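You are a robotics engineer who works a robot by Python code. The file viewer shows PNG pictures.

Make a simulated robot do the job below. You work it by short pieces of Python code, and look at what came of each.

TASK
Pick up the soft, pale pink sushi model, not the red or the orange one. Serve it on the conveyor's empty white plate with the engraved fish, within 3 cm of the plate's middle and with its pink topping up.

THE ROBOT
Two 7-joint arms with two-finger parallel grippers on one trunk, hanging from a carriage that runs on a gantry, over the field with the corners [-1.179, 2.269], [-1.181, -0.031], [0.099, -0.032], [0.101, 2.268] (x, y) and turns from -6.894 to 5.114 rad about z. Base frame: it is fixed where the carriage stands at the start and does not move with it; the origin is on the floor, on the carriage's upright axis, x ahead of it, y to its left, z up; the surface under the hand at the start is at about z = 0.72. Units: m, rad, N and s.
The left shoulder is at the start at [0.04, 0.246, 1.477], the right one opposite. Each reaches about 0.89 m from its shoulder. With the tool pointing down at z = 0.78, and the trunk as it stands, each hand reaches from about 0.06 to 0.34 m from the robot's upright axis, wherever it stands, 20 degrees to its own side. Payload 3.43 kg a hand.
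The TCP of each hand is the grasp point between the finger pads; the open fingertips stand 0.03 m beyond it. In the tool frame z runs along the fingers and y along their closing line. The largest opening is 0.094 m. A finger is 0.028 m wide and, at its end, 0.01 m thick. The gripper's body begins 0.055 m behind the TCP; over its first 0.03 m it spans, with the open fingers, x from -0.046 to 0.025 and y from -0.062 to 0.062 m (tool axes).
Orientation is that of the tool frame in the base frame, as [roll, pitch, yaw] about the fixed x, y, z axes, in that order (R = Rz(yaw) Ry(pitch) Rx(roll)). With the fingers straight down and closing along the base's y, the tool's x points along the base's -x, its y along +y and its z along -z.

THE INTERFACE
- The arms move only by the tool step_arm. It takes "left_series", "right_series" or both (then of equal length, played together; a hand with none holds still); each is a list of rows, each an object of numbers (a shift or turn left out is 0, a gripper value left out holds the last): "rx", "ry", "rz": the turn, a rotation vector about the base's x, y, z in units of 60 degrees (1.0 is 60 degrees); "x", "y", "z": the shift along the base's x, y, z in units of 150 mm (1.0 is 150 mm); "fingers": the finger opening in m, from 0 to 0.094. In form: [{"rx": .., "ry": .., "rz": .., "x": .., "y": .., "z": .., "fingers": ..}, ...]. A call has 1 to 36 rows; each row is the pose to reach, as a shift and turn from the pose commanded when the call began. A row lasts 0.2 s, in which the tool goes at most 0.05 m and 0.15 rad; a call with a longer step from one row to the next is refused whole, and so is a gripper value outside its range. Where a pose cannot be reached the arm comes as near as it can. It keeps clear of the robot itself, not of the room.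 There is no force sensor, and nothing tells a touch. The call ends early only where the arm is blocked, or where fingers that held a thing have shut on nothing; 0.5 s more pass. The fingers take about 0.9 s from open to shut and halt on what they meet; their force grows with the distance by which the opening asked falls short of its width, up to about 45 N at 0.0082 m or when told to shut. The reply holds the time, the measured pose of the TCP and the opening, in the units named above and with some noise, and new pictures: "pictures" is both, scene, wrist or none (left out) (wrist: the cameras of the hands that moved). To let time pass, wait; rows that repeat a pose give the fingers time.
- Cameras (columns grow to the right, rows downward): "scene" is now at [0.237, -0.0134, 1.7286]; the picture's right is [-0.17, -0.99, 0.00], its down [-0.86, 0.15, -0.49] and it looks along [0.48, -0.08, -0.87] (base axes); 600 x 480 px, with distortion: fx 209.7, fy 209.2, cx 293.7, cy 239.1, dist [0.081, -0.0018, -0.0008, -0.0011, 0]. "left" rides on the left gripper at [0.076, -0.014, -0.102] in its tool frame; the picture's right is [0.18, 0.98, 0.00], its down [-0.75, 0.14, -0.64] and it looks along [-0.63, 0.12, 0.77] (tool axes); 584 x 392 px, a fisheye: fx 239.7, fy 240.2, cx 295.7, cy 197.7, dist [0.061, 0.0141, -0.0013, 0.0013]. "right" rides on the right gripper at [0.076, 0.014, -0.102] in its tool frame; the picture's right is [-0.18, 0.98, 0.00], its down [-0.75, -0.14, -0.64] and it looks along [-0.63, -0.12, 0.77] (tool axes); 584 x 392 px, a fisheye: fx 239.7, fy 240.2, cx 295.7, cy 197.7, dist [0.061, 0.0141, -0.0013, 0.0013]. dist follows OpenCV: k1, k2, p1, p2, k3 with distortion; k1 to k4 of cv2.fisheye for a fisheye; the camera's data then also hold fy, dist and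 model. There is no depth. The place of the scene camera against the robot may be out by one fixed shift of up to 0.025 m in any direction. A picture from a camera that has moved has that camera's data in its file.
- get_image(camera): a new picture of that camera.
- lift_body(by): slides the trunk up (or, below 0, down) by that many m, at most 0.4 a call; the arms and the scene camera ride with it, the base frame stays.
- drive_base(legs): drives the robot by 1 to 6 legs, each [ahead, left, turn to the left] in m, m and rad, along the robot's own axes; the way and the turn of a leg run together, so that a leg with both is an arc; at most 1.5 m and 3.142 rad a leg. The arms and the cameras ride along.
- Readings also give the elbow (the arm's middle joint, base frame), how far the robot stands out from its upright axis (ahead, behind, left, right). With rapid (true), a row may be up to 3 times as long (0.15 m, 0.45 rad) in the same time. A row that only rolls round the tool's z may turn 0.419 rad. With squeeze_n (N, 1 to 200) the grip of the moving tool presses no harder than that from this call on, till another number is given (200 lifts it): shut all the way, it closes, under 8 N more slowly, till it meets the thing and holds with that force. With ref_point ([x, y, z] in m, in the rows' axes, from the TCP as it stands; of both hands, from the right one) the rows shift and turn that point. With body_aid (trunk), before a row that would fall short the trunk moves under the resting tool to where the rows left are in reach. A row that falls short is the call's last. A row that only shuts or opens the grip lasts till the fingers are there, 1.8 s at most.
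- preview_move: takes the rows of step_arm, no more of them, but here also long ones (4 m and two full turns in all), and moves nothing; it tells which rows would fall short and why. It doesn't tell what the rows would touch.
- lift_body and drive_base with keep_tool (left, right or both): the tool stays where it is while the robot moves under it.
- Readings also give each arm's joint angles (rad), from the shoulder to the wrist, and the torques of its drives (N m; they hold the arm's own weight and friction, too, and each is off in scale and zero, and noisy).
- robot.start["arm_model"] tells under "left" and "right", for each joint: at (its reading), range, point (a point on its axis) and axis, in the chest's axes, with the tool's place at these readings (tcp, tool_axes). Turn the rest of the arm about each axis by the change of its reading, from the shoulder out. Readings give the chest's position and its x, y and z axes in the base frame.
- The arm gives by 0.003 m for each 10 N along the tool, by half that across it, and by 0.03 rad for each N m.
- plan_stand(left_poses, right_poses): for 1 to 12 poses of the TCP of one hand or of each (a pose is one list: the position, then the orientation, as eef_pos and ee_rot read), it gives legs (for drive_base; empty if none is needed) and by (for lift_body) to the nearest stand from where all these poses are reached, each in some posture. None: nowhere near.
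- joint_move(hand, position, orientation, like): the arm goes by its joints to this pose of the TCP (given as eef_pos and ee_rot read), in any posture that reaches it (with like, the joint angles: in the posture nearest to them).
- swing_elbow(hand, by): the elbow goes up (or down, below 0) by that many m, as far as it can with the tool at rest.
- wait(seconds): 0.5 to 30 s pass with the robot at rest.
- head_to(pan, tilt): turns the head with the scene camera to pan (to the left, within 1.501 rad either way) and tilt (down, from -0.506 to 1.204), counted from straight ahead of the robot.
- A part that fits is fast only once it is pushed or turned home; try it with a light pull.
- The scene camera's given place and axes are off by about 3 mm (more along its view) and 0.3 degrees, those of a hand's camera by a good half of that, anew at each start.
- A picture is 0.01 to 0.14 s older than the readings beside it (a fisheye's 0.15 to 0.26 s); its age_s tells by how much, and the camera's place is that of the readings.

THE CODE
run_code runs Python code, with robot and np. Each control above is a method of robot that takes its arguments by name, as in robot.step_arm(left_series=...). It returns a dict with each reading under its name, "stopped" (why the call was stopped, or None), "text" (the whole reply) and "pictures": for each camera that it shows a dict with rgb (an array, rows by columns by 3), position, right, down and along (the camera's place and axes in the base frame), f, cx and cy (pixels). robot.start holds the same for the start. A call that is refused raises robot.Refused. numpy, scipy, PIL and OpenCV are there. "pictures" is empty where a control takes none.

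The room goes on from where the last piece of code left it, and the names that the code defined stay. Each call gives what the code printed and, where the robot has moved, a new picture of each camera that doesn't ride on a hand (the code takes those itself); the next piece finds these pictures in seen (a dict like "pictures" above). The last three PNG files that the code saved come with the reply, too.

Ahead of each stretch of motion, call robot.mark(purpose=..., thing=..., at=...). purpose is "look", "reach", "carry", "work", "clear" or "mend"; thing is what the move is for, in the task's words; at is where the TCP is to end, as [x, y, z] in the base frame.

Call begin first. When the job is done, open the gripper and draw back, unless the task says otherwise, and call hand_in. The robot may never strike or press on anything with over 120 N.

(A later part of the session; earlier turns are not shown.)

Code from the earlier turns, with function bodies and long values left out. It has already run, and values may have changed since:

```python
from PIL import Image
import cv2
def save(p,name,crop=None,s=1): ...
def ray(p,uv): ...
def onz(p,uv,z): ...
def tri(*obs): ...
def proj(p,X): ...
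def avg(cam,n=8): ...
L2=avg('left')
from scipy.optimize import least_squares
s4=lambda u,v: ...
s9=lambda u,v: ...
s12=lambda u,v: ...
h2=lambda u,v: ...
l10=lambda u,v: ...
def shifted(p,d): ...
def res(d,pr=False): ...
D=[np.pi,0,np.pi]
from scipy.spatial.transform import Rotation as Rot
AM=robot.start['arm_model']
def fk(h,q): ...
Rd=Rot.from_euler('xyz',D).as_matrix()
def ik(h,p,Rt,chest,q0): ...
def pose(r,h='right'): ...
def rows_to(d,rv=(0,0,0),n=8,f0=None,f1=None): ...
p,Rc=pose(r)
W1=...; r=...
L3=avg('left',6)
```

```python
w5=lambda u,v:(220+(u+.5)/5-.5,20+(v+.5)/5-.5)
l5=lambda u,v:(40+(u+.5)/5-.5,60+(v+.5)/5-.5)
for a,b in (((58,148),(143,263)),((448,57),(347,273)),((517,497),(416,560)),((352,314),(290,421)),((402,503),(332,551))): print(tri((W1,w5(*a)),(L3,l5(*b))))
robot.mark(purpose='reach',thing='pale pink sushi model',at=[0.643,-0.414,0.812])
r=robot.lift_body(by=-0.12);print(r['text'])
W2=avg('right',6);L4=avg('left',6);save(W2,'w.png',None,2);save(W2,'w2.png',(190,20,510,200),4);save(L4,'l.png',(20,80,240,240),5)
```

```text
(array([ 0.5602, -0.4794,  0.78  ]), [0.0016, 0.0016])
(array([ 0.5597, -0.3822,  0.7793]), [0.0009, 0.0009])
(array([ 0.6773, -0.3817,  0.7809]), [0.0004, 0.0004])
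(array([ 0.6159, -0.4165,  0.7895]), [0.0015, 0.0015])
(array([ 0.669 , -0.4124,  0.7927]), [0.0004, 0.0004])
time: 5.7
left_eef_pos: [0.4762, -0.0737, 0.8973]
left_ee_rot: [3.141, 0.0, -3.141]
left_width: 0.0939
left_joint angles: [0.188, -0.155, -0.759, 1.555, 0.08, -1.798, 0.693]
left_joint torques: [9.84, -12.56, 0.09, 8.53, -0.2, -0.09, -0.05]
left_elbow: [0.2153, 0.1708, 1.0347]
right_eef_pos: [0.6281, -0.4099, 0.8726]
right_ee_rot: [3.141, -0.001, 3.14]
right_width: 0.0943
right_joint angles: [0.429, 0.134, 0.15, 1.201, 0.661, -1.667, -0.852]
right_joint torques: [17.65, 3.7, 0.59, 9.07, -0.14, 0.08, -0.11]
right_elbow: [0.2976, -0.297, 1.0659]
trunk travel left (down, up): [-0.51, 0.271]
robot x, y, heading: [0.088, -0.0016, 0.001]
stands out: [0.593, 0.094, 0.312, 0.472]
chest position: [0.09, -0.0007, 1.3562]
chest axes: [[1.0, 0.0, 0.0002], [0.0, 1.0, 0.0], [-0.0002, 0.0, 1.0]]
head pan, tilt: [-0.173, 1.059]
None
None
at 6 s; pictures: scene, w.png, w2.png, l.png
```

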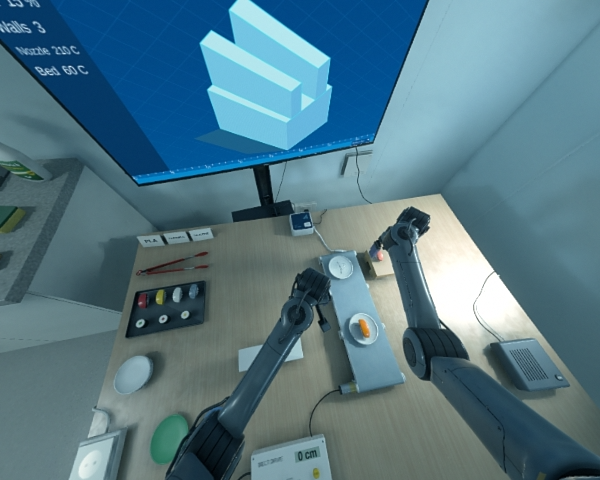

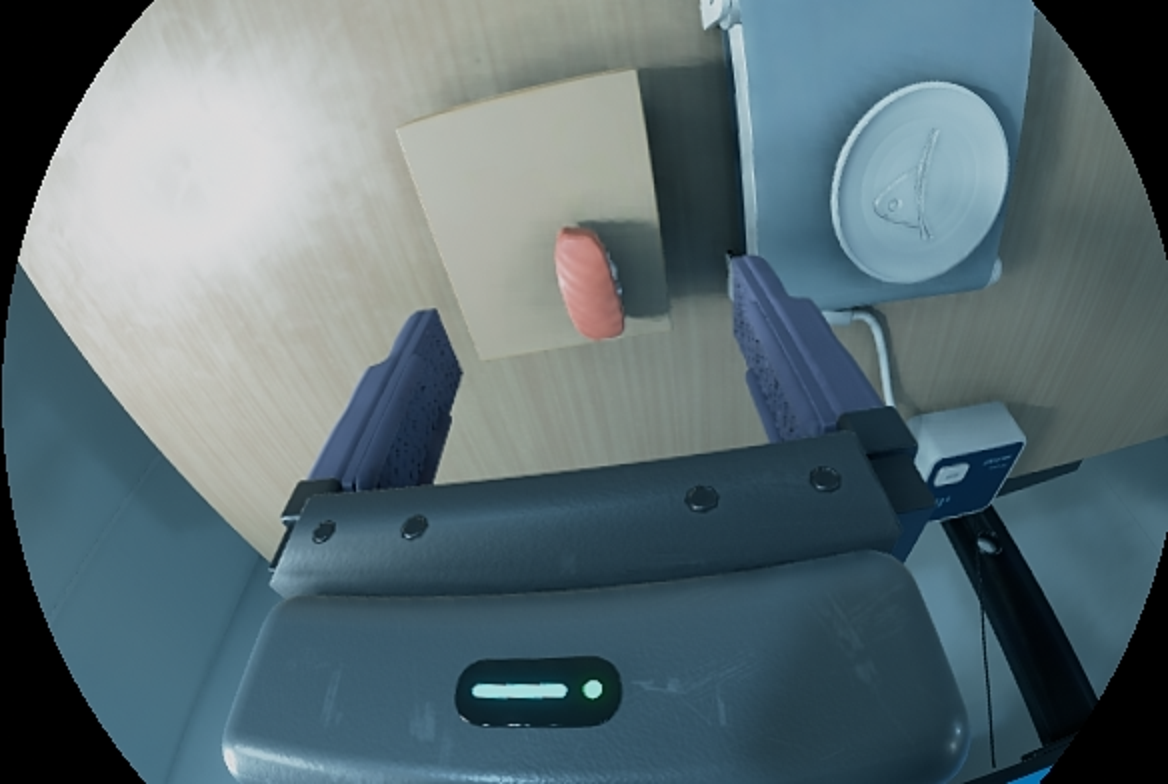

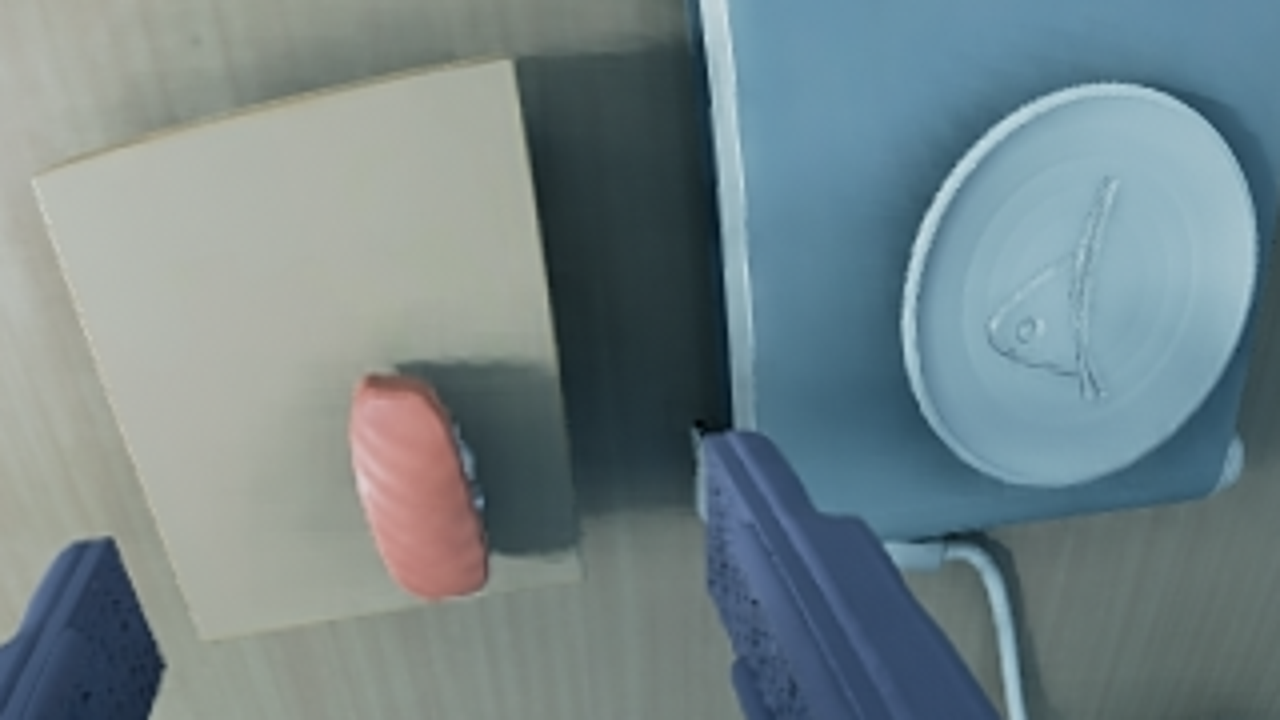

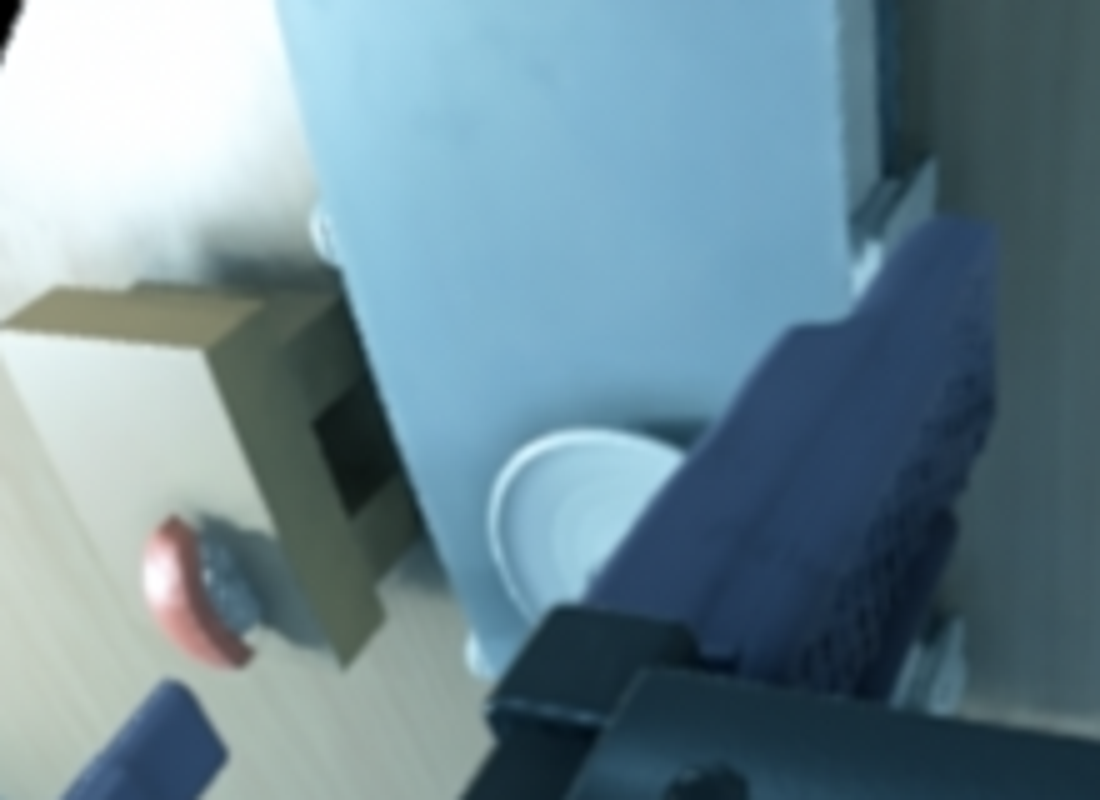

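```python
w4=lambda u,v:(190+(u+.5)/4-.5,20+(v+.5)/4-.5)
l5b=lambda u,v:(20+(u+.5)/5-.5,80+(v+.5)/5-.5)
for n,a,b,c in (('c1',(58,148),(31,180),(-3,328)),('c2',(448,57),(513,59),(204,349)),('c3',(517,497),(583,579),(343,669)),('near',(352,314),(385,374),(174,516)),('far',(402,503),(445,600),(240,667))):
    print(n,tri((W1,w5(*a)),(W2,w4(*b)),(L4,l5b(*c))),tri((W1,w5(*a)),(W2,w4(*b))))
for n,a,b in (('eye',(910,272),(1029,328)),('tip',(976,140),(1113,178)),('tip2',(990,337),(1100,396)),('nose',(871,276),(988,332))): print(n,tri((W1,w5(*a)),(W2,w4(*b))))
print('tip',tri((W1,w5(976,140)),(W2,w4(1113,178)),(L3,l5(720,386))))
rim=[(W1,[w5(*u) for u in ((786,250),(965,55),(1127,225),(945,419),(830,130),(835,365),(1075,355),(1080,108))]),
(W2,[w4(*u) for u in ((901,320),(1112,82),(1257,250),(1040,486),(960,165),(940,432))]),
(L3,[l5(*u) for u in ((571,430),(675,326),(600,358),(760,353),(600,512))]),
(L4,[l5b(*u) for u in ((489,520),(590,428),(520,453),(670,446),(520,608))])]
def f(x): return np.concatenate([np.linalg.norm(onz(p,uv,x[2])[:,:2]-x[:2],axis=1)-x[3] for p,uv in rim])
o=least_squares(f,[.62,-.26,.77,.05]);print('rim',o.x,o.fun);plate=o.x
print(onz(W2,[w4(*u) for u in ((349,425),(360,495),(388,570),(440,400),(465,480),(487,550),(483,495))],0.797))
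def ortho(p,c,z,half,name,n=900):
    g=np.linspace(half,-half,n);X,Y=np.meshgrid(c[0]+g,c[1]+g,indexing='ij')
    uv=proj(p,np.stack([X,Y,np.full_like(X,z)],-1)).reshape(n,n,2).astype(np.float32)
    im=cv2.remap(p['rgb'].astype(np.uint8),uv[...,0],uv[...,1],cv2.INTER_CUBIC)
    for k in np.arange(-half,half+1e-6,.01):
        for m in np.arange(-half,half+1e-6,.01): cv2.circle(im,(int((k+half)/2/half*n),int((m+half)/2/half*n)),2,(0,0,0),-1)
    cv2.circle(im,(n//2,n//2),5,(0,0,255),-1)
    Image.fromarray(im).save(name)
ortho(W2,(.643,-.414),.797,.05,'o2.png');ortho(W1,(.643,-.414),.797,.05,'o1.png')
# side view in plane y=-0.405
n=900;g=np.linspace(-.05,.05,n);Z,X=np.meshgrid(.79-g,.643+g,indexing='ij')
uv=proj(L4,np.stack([X,np.full_like(X,-.404),Z],-1)).reshape(n,n,2).astype(np.float32)
im=cv2.remap(L4['rgb'].astype(np.uint8),uv[...,0],uv[...,1],cv2.INTER_CUBIC)
for k in range(0,901,90):
    for m in range(0,901,90): cv2.circle(im,(k,m),2,(0,0,0),-1)
Image.fromarray(im).save('side.png')
```

```text
c1 (array([ 0.5621, -0.4802,  0.774 ]), [0.0003, 0.0015, 0.0012]) (array([ 0.5628, -0.4811,  0.7704]), [0.0009, 0.0009])
c2 (array([ 0.5607, -0.3811,  0.7761]), [0.0006, 0.002, 0.0017]) (array([ 0.5588, -0.3848,  0.8428]), [0.0002, 0.0002])
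c3 (array([ 0.6794, -0.3806,  0.7771]), [0.0013, 0.002, 0.0008]) (array([ 0.6731, -0.3814,  0.7902]), [0.0009, 0.0009])
near (array([ 0.6178, -0.4164,  0.7841]), [0.0007, 0.0014, 0.0021]) (array([ 0.6179, -0.4157,  0.7874]), [0.0003, 0.0003])
far (array([ 0.6709, -0.4124,  0.791 ]), [0.0015, 0.0013, 0.0005]) (array([ 0.6646, -0.4117,  0.803 ]), [0.0003, 0.0003])
eye (array([ 0.6281, -0.2695,  0.779 ]), [0.0004, 0.0004])
tip (array([ 0.5947, -0.2494,  0.7763]), [0.0003, 0.0003])
tip2 (array([ 0.6488, -0.2436,  0.7749]), [0.0001, 0.0001])
nose (array([ 0.628 , -0.2809,  0.7801]), [0.0003, 0.0003])
tip (array([ 0.5952, -0.2457,  0.7693]), [0.0005, 0.0015, 0.0014])
rim [ 0.6223 -0.2512  0.7737  0.0501] [ 0.0006 -0.0006 -0.0006  0.0001 -0.0008 -0.0011 -0.0011 -0.0017 -0.0011
 -0.0021  0.0009  0.0014 -0.003  -0.0008  0.0027  0.0018  0.0018  0.0002
  0.0028 -0.0012  0.0015 -0.0005  0.0022 -0.0015]
[[ 0.6238 -0.4236  0.797 ]
 [ 0.6396 -0.4249  0.797 ]
 [ 0.6586 -0.4229  0.797 ]
 [ 0.622  -0.4049  0.797 ]
 [ 0.6402 -0.4029  0.797 ]
 [ 0.6575 -0.4009  0.797 ]
 [ 0.6443 -0.3998  0.797 ]]
at 6 s; pictures: o2.png, o1.png, side.png
```

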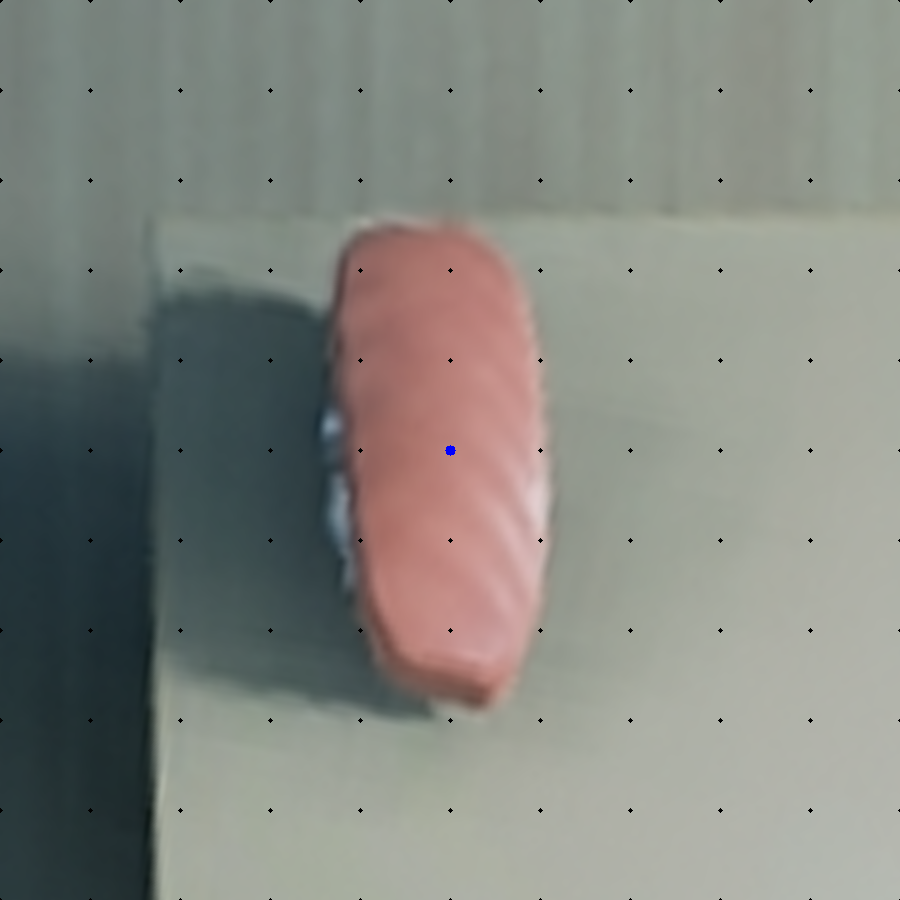

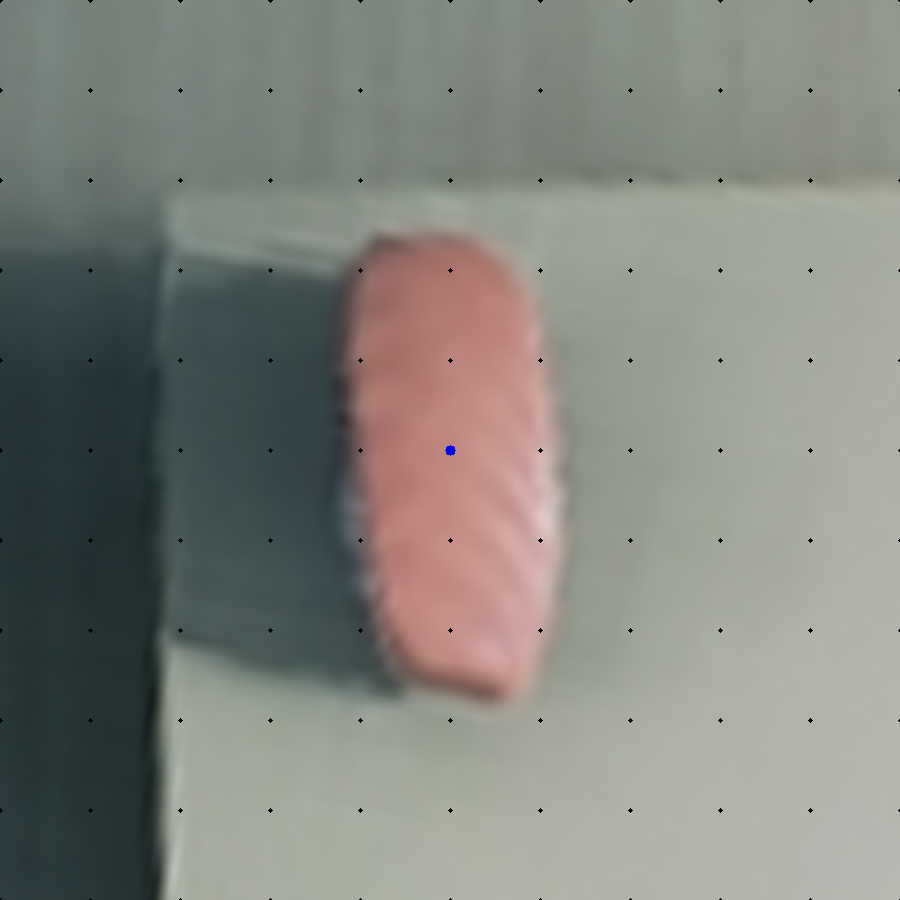

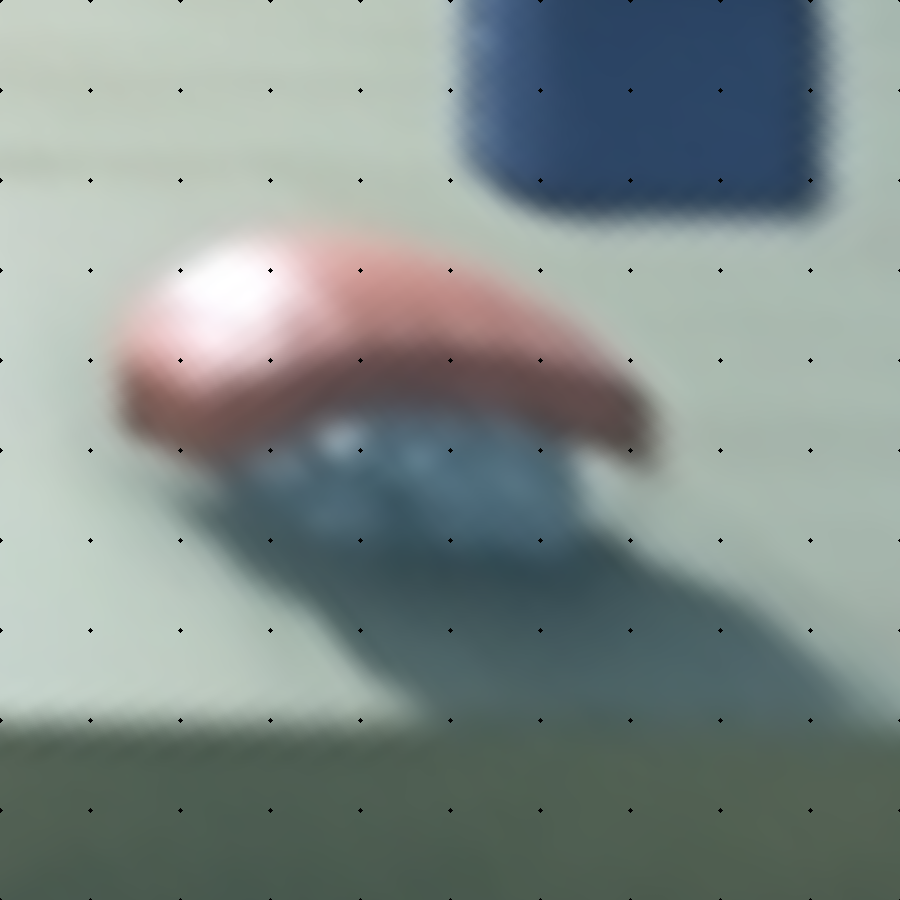

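```python
p,Rc=pose(r)
for sy in (1,-1):
  for dx in (-.014,0,.014):
    X=p+np.array([dx,sy*.047,-.03]);print(sy,dx,(proj(W2,X)[0]+.5)*2,(proj(L4,X)[0]+.5-[20,80])*5,(proj(L4,X+[0,sy*.01,0])[0]+.5-[20,80])*5)
print(onz(W2,[h2(437,309),h2(463,372),h2(733,259),h2(734,335)],p[2]-.03)-p)
print(tri((W2,h2(755,256)),(L4,l5b(176,680))),tri((W2,h2(734,335)),(L4,l5b(228,752))))
print(robot.preview_move(right_series=rows_to(np.array([.642,-.4125,.811])-p,(0,0,.07),n=6))['text'])
```

```text
1 -0.014 [734.4007 251.0483] [171.7356 676.2057] [198.1097 682.5966]
1 0 [735.5718 291.4817] [194.4543 714.1861] [220.6148 720.7547]
1 0.014 [736.1712 328.3701] [216.5961 750.0957] [242.5258 756.7921]
-1 -0.014 [439.0261 301.6684] [-41.5506 621.7307] [-61.0035 616.5191]
-1 0 [453.5031 337.2395] [-18.161  657.6572] [-37.6423 652.2015]
-1 0.014 [467.1125 369.8433] [  4.8144 691.944 ] [-14.6797 686.285 ]
[[-0.0114 -0.0486 -0.03  ]
 [ 0.0148 -0.0487 -0.03  ]
 [-0.0112  0.0466 -0.03  ]
 [ 0.0168  0.0464 -0.03  ]]
(array([ 0.6139, -0.3579,  0.8454]), [0.0015, 0.0015]) (array([ 0.6464, -0.363 ,  0.8399]), [0.0003, 0.0003])
every row is in reach
at 6 s; pictures: scene
```

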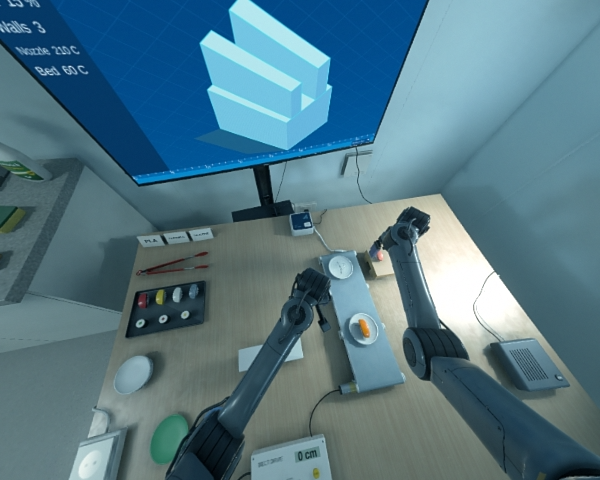

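```python
G=np.array([.641,-.412,.8115])
robot.mark(purpose='reach',thing='pale pink sushi model',at=G.tolist())
r=robot.step_arm(right_series=rows_to(G-p,(0,0,.07),n=6,f0=.094,f1=.05));print(r['text'])
W3=avg('right',4);L5=avg('left',6);save(W3,'w.png',(170,60,430,260),4);save(L5,'l.png',(20,150,120,240),9)
```

```text
time: 7.4
left_eef_pos: [0.4758, -0.0736, 0.8968]
left_ee_rot: [3.141, 0.0, -3.141]
left_width: 0.0939
left_joint angles: [0.188, -0.155, -0.759, 1.553, 0.08, -1.798, 0.693]
left_joint torques: [10.15, -12.76, 0.56, 9.07, -0.16, -0.22, -0.01]
left_elbow: [0.2146, 0.1717, 1.0387]
right_eef_pos: [0.6405, -0.4122, 0.8103]
right_ee_rot: [3.139, 0.003, -3.078]
right_width: 0.0496
right_joint angles: [0.508, 0.079, 0.29, 0.941, 0.527, -1.429, -0.88]
right_joint torques: [18.03, 3.33, -0.81, 9.5, -0.02, -0.07, -0.11]
right_elbow: [0.3198, -0.2826, 1.0776]
right joints allow a turn about the tool's z of: [5.934, -5.236]
trunk travel left (down, up): [-0.51, 0.271]
robot x, y, heading: [0.088, -0.0016, 0.001]
stands out: [0.605, 0.094, 0.312, 0.467]
chest position: [0.0898, -0.0006, 1.3562]
chest axes: [[1.0, 0.0, 0.0], [0.0, 1.0, 0.0], [0.0, 0.0, 1.0]]
head pan, tilt: [-0.173, 1.059]
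None
None
at 7 s; pictures: scene, w.png, l.png
```

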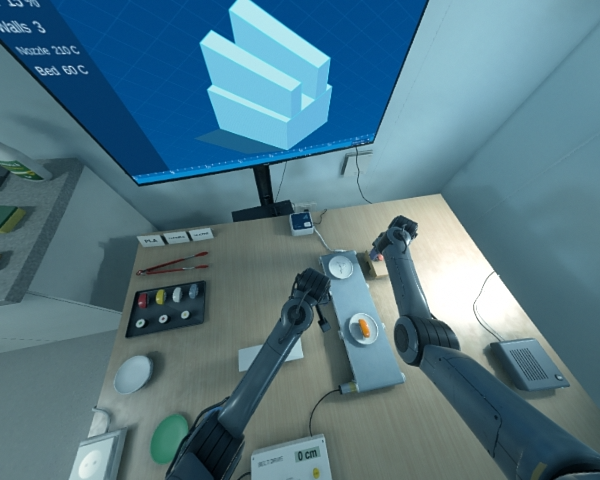

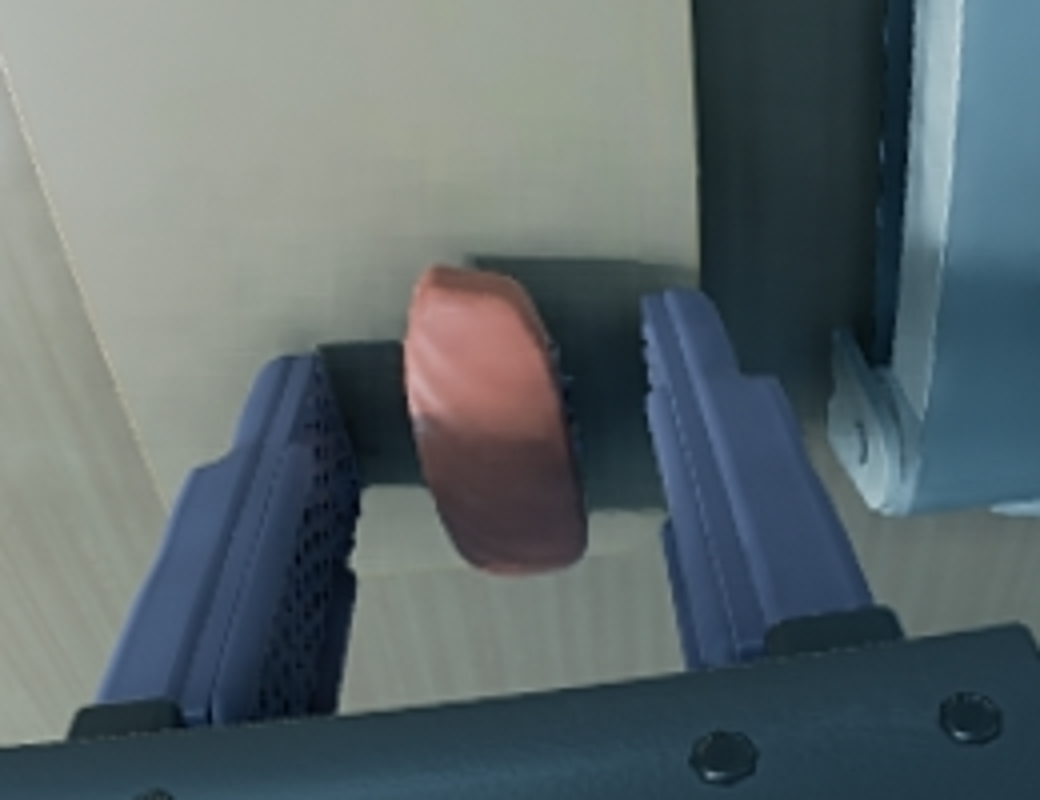

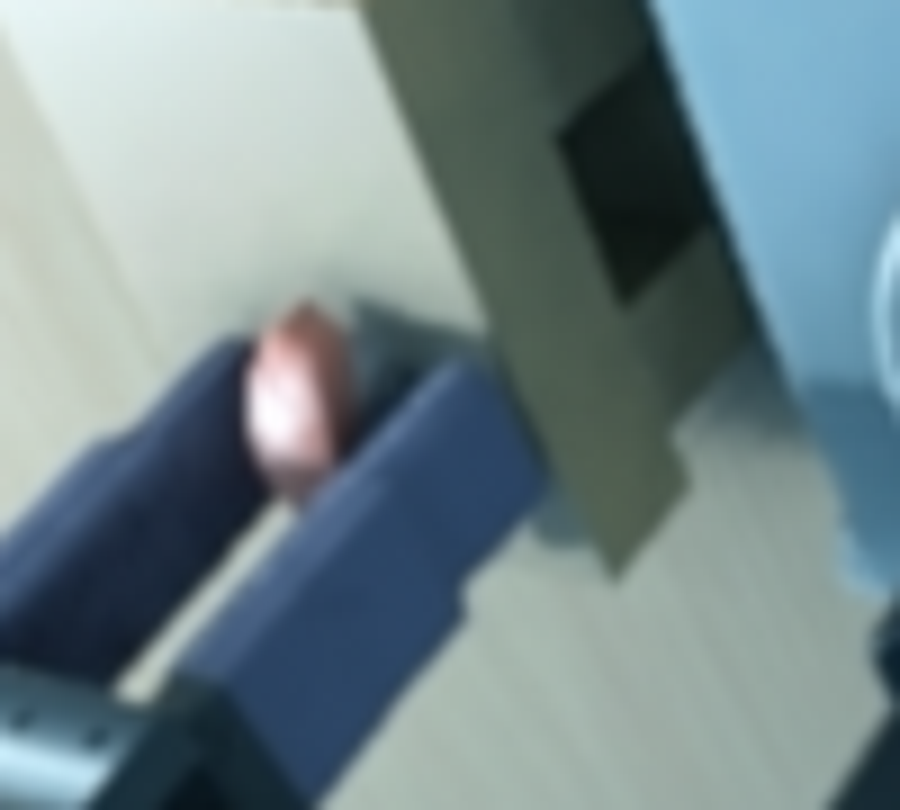

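```python
r=robot.step_arm(right_series=[{'fingers':0.0}],squeeze_n=4);print(r['stopped'],r['time'],r['right_eef_pos'],r['right_width'])
W4=avg('right',4);save(W4,'w.png',(170,60,430,260),4);save(W4,'w2.png',(390,20,550,180),6)
```

```text
None 9.9 [0.6404, -0.412, 0.8104] 0.0206
None
at 10 s; pictures: scene, w.png, w2.png
```

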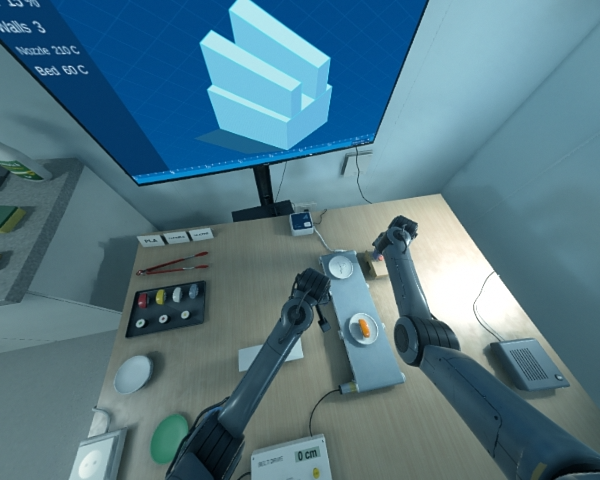

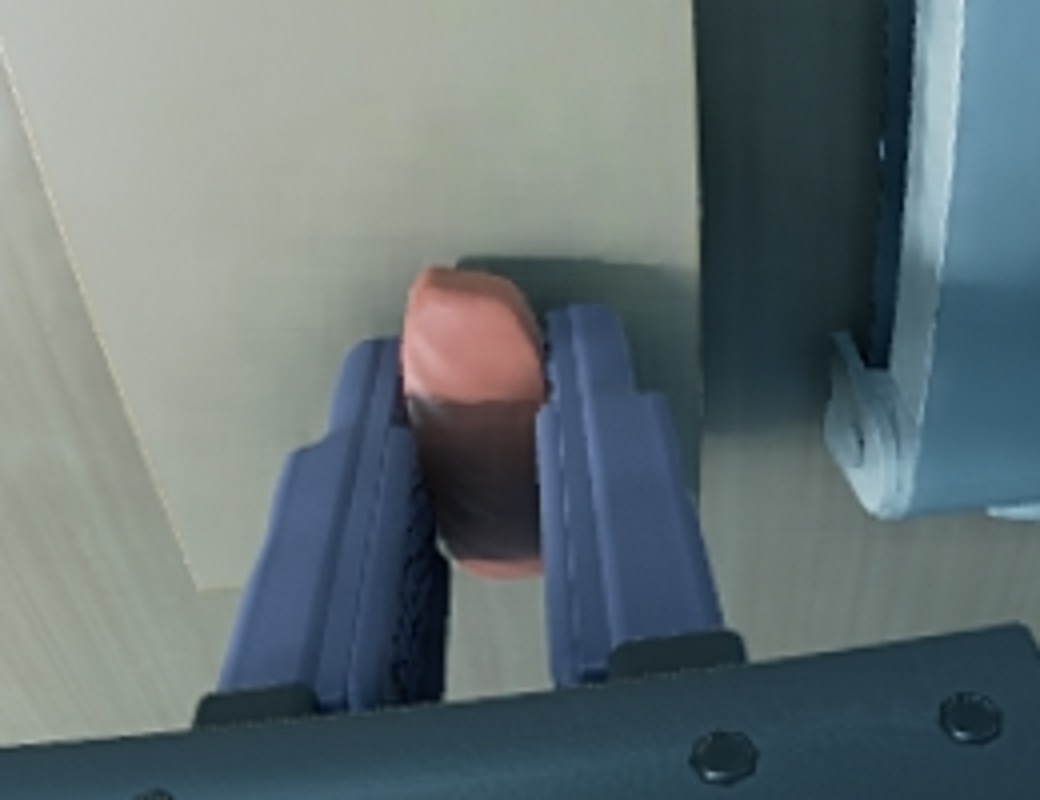

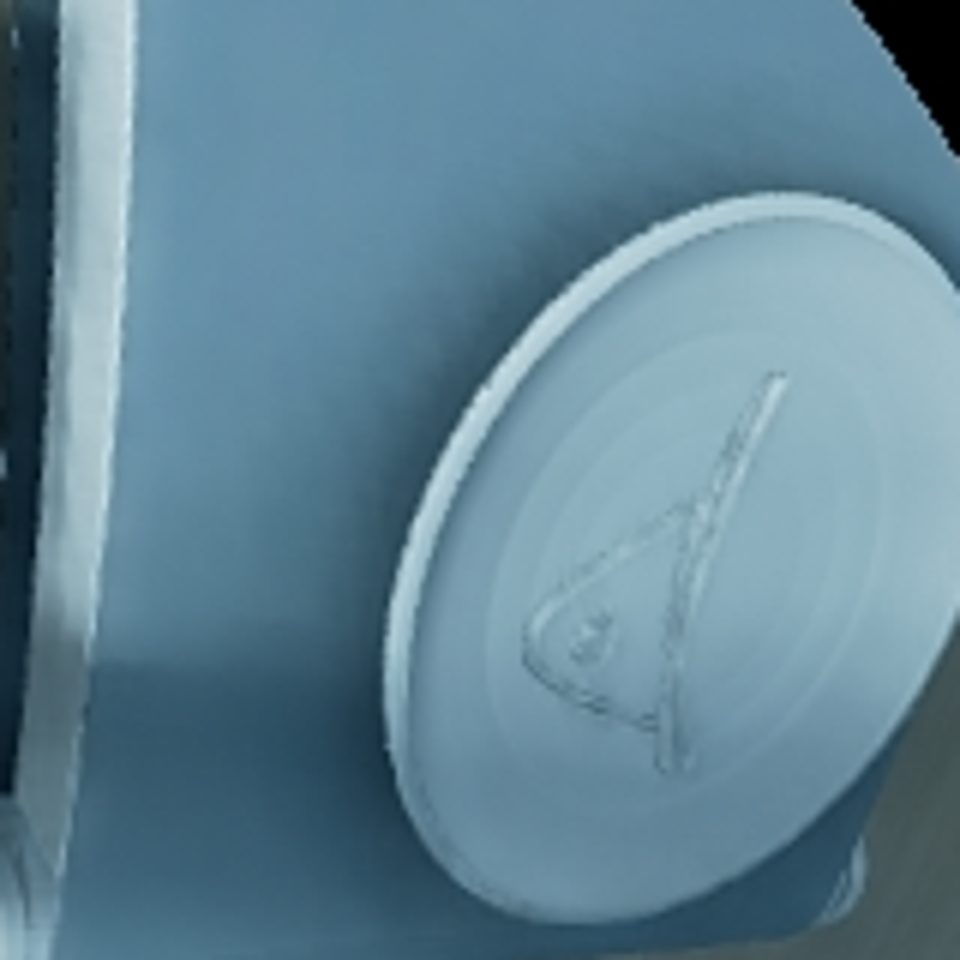

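```python
pg,_=pose(r)
T=np.array([.6215,-.251,.825]);d=T-pg
B=np.array([[0,0,0],[0,0,.05],[d[0],d[1],.055],d]);rows=[]
n=12
for i in range(1,n+1):
    t=i/n;s=t*t*(3-2*t)*.6+.4*t
    x=(1-s)**3*B[0]+3*s*(1-s)**2*B[1]+3*s*s*(1-s)*B[2]+s**3*B[3]
    rows.append(dict(zip('xyz',map(float,x/.15))))
pv=robot.preview_move(right_series=rows)['text'];print(pv)
if 'every row is in reach' in pv:
    robot.mark(purpose='carry',thing='pale pink sushi model to the empty white plate with the engraved fish',at=[.6215,-.251,.80])
    r=robot.step_arm(right_series=rows);print(r['text'])
    W5=avg('right',5);L6=avg('left',5);save(W5,'w.png',(170,60,430,260),4);save(L6,'l.png',(80,130,220,240),7)
```

```text
every row is in reach
time: 12.8
left_eef_pos: [0.4759, -0.0734, 0.8958]
left_ee_rot: [3.141, 0.0, -3.141]
left_width: 0.0939
left_joint angles: [0.188, -0.155, -0.759, 1.553, 0.08, -1.796, 0.693]
left_joint torques: [10.39, -12.01, 0.28, 8.91, -0.17, -0.15, -0.03]
left_elbow: [0.2146, 0.1717, 1.0387]
right_eef_pos: [0.6213, -0.251, 0.8257]
right_ee_rot: [-3.141, 0.001, -3.073]
right_width: 0.0208
right_joint angles: [0.353, -0.037, -0.084, 1.21, 0.705, -1.56, -0.682]
right_joint torques: [15.92, -1.03, -0.29, 9.15, -0.11, 0.09, -0.06]
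right_elbow: [0.2778, -0.232, 1.0468]
right joints allow a turn about the tool's z of: [2.443, -4.712]
trunk travel left (down, up): [-0.51, 0.271]
robot x, y, heading: [0.088, -0.0016, 0.001]
stands out: [0.585, 0.094, 0.312, 0.306]
chest position: [0.0898, -0.0006, 1.3562]
chest axes: [[1.0, 0.0, 0.0], [0.0, 1.0, 0.0], [0.0, 0.0, 1.0]]
head pan, tilt: [-0.173, 1.059]
None
None
at 13 s; pictures: scene, w.png, l.png
```

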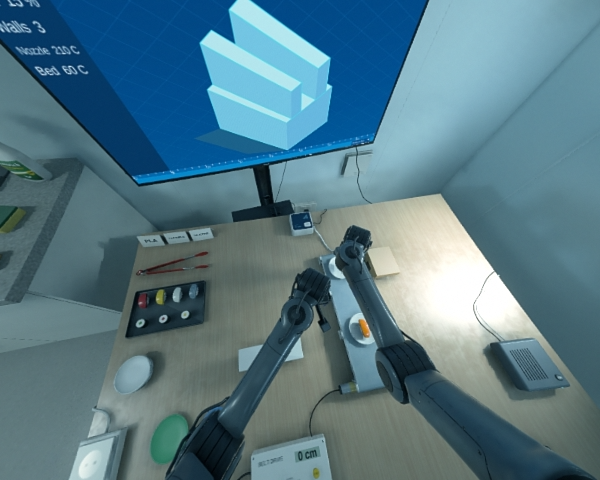

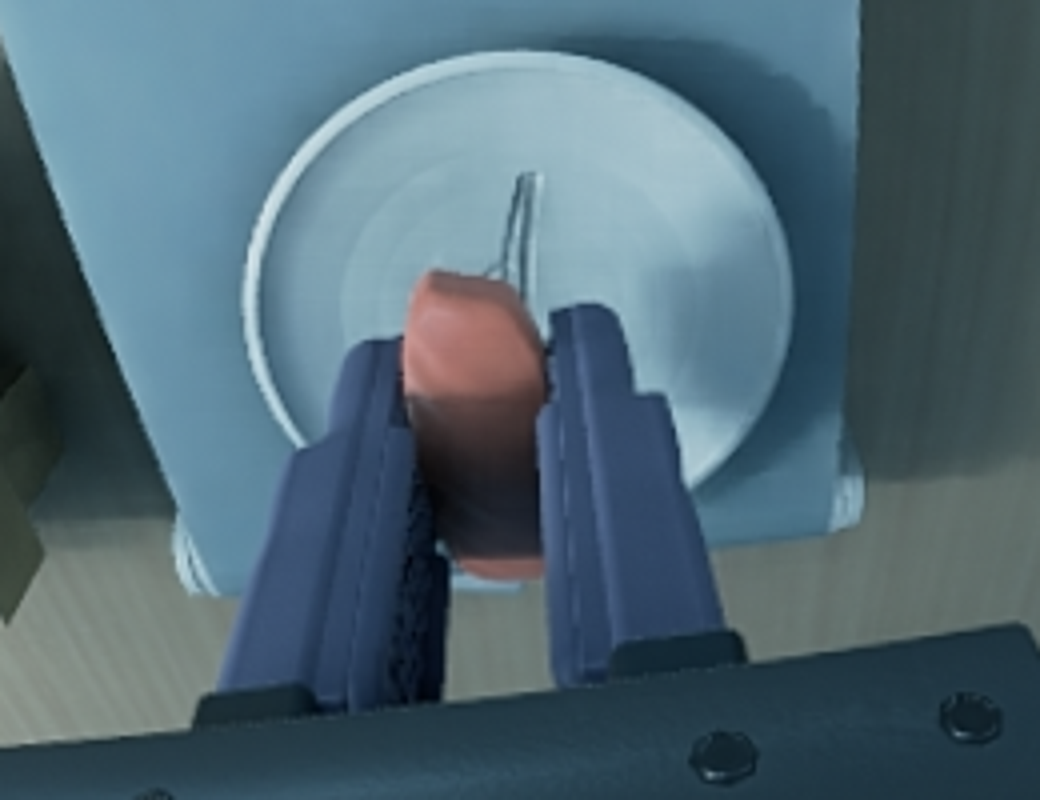

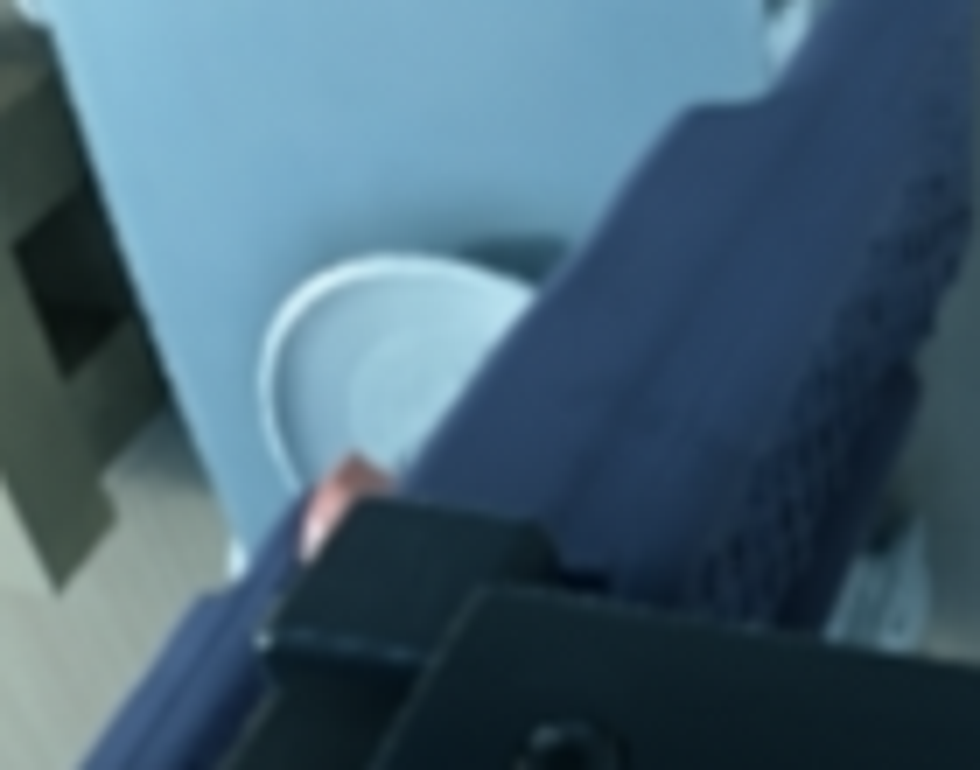

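```python
g4=lambda u,v:(170+(u+.5)/4-.5,60+(v+.5)/4-.5)
g6=lambda u,v:(390+(u+.5)/6-.5,20+(v+.5)/6-.5)
print('tip',tri((W4,g6(779,375)),(W5,g4(531,173))),tri((W2,w4(1113,178)),(W5,g4(531,173))),tri((W1,w5(976,140)),(W5,g4(531,173))))
print('c3',tri((W5,g4(6,623)),(W2,w4(583,579))),tri((W5,g4(6,623)),(W1,w5(517,497))))
print('c4',tri((W4,g4(199,589)),(W2,w4(202,640)),(W1,w5(180,562))))
print(proj(W4,[.5607,-.381,.777]),proj(W5,[.5607,-.381,.777]))
rim=[(W4,[g6(*u) for u in ((383,680),(780,190),(570,924),(480,387),(600,260),(900,228),(430,865),(800,840),(900,725))]),
(W5,[g4(*u) for u in ((241,305),(520,49),(794,300),(325,121),(700,122),(285,440),(740,445))])]
o=least_squares(f,[.62,-.26,.77,.05]);print('rim',o.x,o.fun);plate=o.x
save(W4,'a.png',(290,10,370,70),10);save(W5,'b.png',(70,50,170,130),10)
```

```text
tip (array([ 0.5973, -0.2435,  0.7677]), [0.0013, 0.0013]) (array([ 0.5976, -0.2435,  0.7684]), [0.0009, 0.0009]) (array([ 0.5974, -0.244 ,  0.7664]), [0.0017, 0.0017])
c3 (array([ 0.6826, -0.3793,  0.7762]), [0.0006, 0.0006]) (array([ 0.6814, -0.3805,  0.7754]), [0.0024, 0.0024])
c4 (array([ 0.6809, -0.478 ,  0.7769]), [0.0008, 0.0008, 0.0014])
[[338.5504  15.2734]] [[107.151   93.3606]]
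rim [ 0.6251 -0.2492  0.7724  0.0504] [-0.0004  0.0012 -0.0017  0.001   0.0011  0.0011 -0.0004  0.0004 -0.0002
 -0.0006 -0.0013  0.0007 -0.0015 -0.002   0.0012  0.0015]
at 13 s; pictures: a.png, b.png
```

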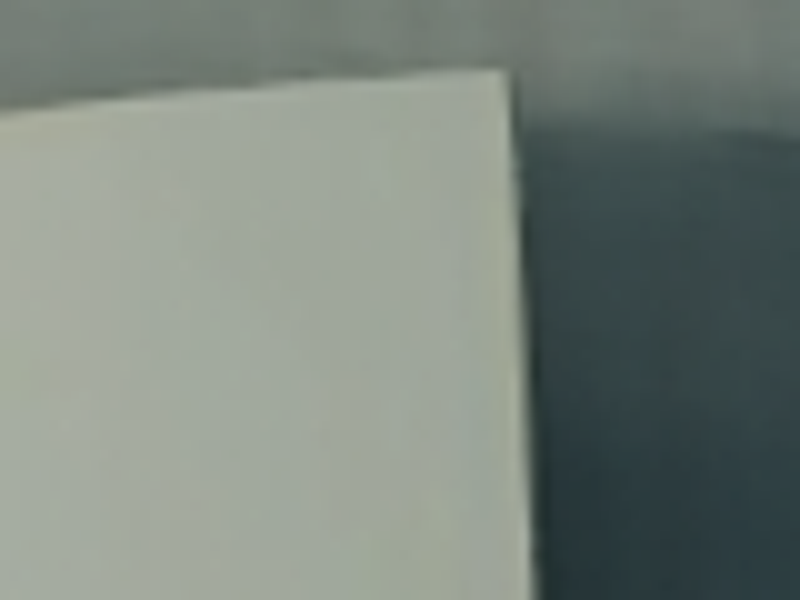

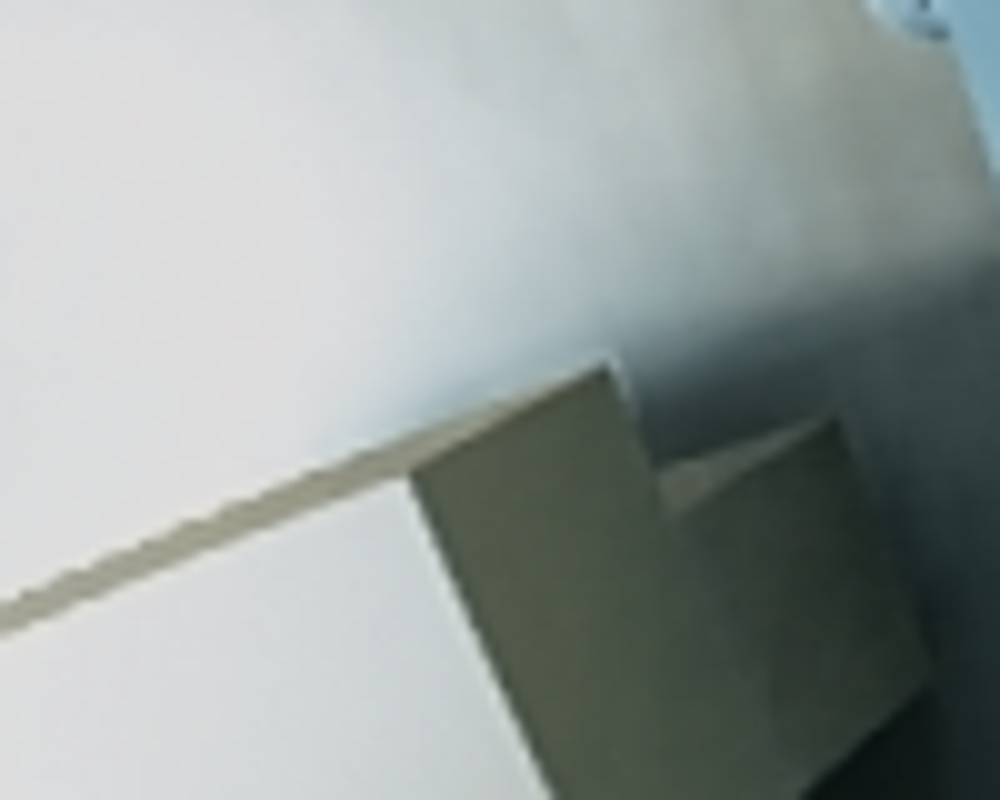

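```python
print('c2',tri((W4,(340.5,16.5)),(W5,(110.3,96.8))))
p,_=pose(r);Pl=np.array([.6225,-.2495,.8008])
robot.mark(purpose='carry',thing='pale pink sushi model onto the white plate with the engraved fish',at=Pl.tolist())
r=robot.step_arm(right_series=rows_to(Pl-p,n=5));print(r['stopped'],r['time'],r['right_eef_pos'],r['right_ee_rot'],r['right_width'],r['right_joint torques'])
W6=avg('right',5);L7=avg('left',5);save(W6,'w.png',(170,60,430,260),4);save(L7,'l.png',(80,130,220,240),7)
```

```text
c2 (array([ 0.5626, -0.3798,  0.7767]), [0.0013, 0.0013])
None 14.1 [0.6233, -0.2489, 0.8015] [-3.141, 0.001, -3.073] 0.0208 [16.36, -1.57, -0.78, 9.33, -0.02, 0.05, -0.07]
None
None
at 14 s; pictures: scene, w.png, l.png
```

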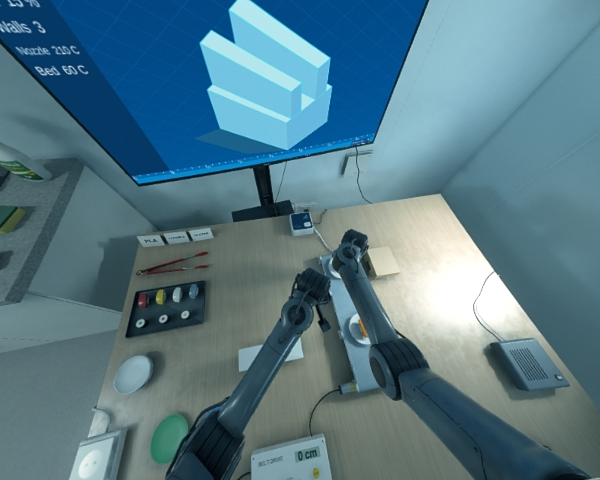

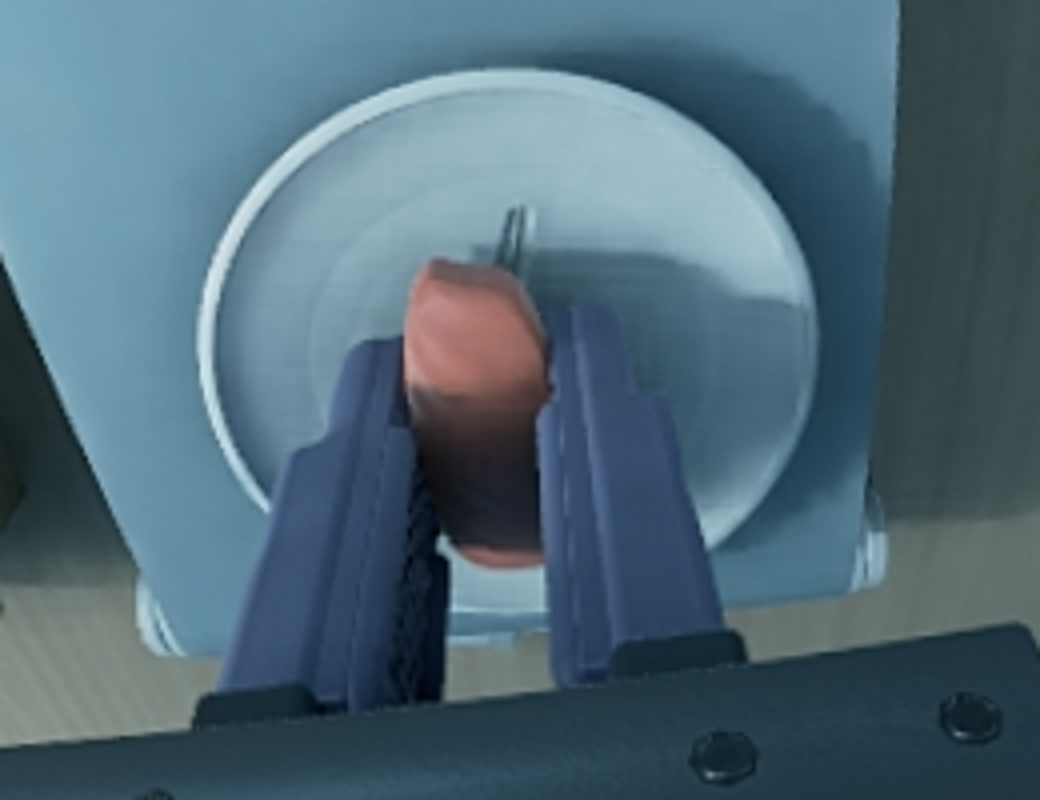

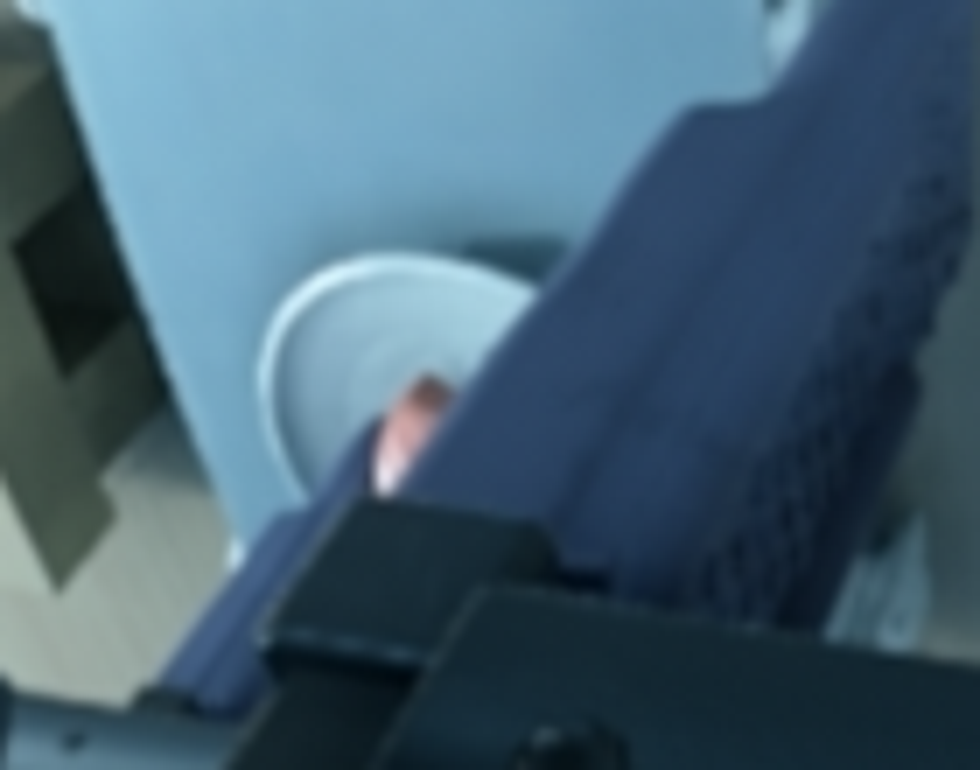

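```python
robot.mark(purpose='clear',thing='pale pink sushi model',at=[.623,-.249,.92])
r=robot.step_arm(right_series=[{'fingers':0.04}]);print(r['stopped'],r['right_width'])
if r['right_width']>0.035:
    rows=rows_to([0,0,.12],n=7)
    for row,fw in zip(rows,(.04,.04,.05,.07,.094,.094,.094)): row['fingers']=fw
    r=robot.step_arm(right_series=rows);print(r['stopped'],r['time'],r['right_eef_pos'],r['right_width'])
W7=avg('right',5);L8=avg('left',5);save(W7,'w.png',None,2);save(L8,'l.png',None,2);ortho(W7,plate[:2],.78,.07,'o.png')
```

```text
None 0.04
None 18.5 [0.623, -0.2498, 0.9167] 0.0939
None
None
at 18 s; pictures: scene, w.png, l.png, o.png
```

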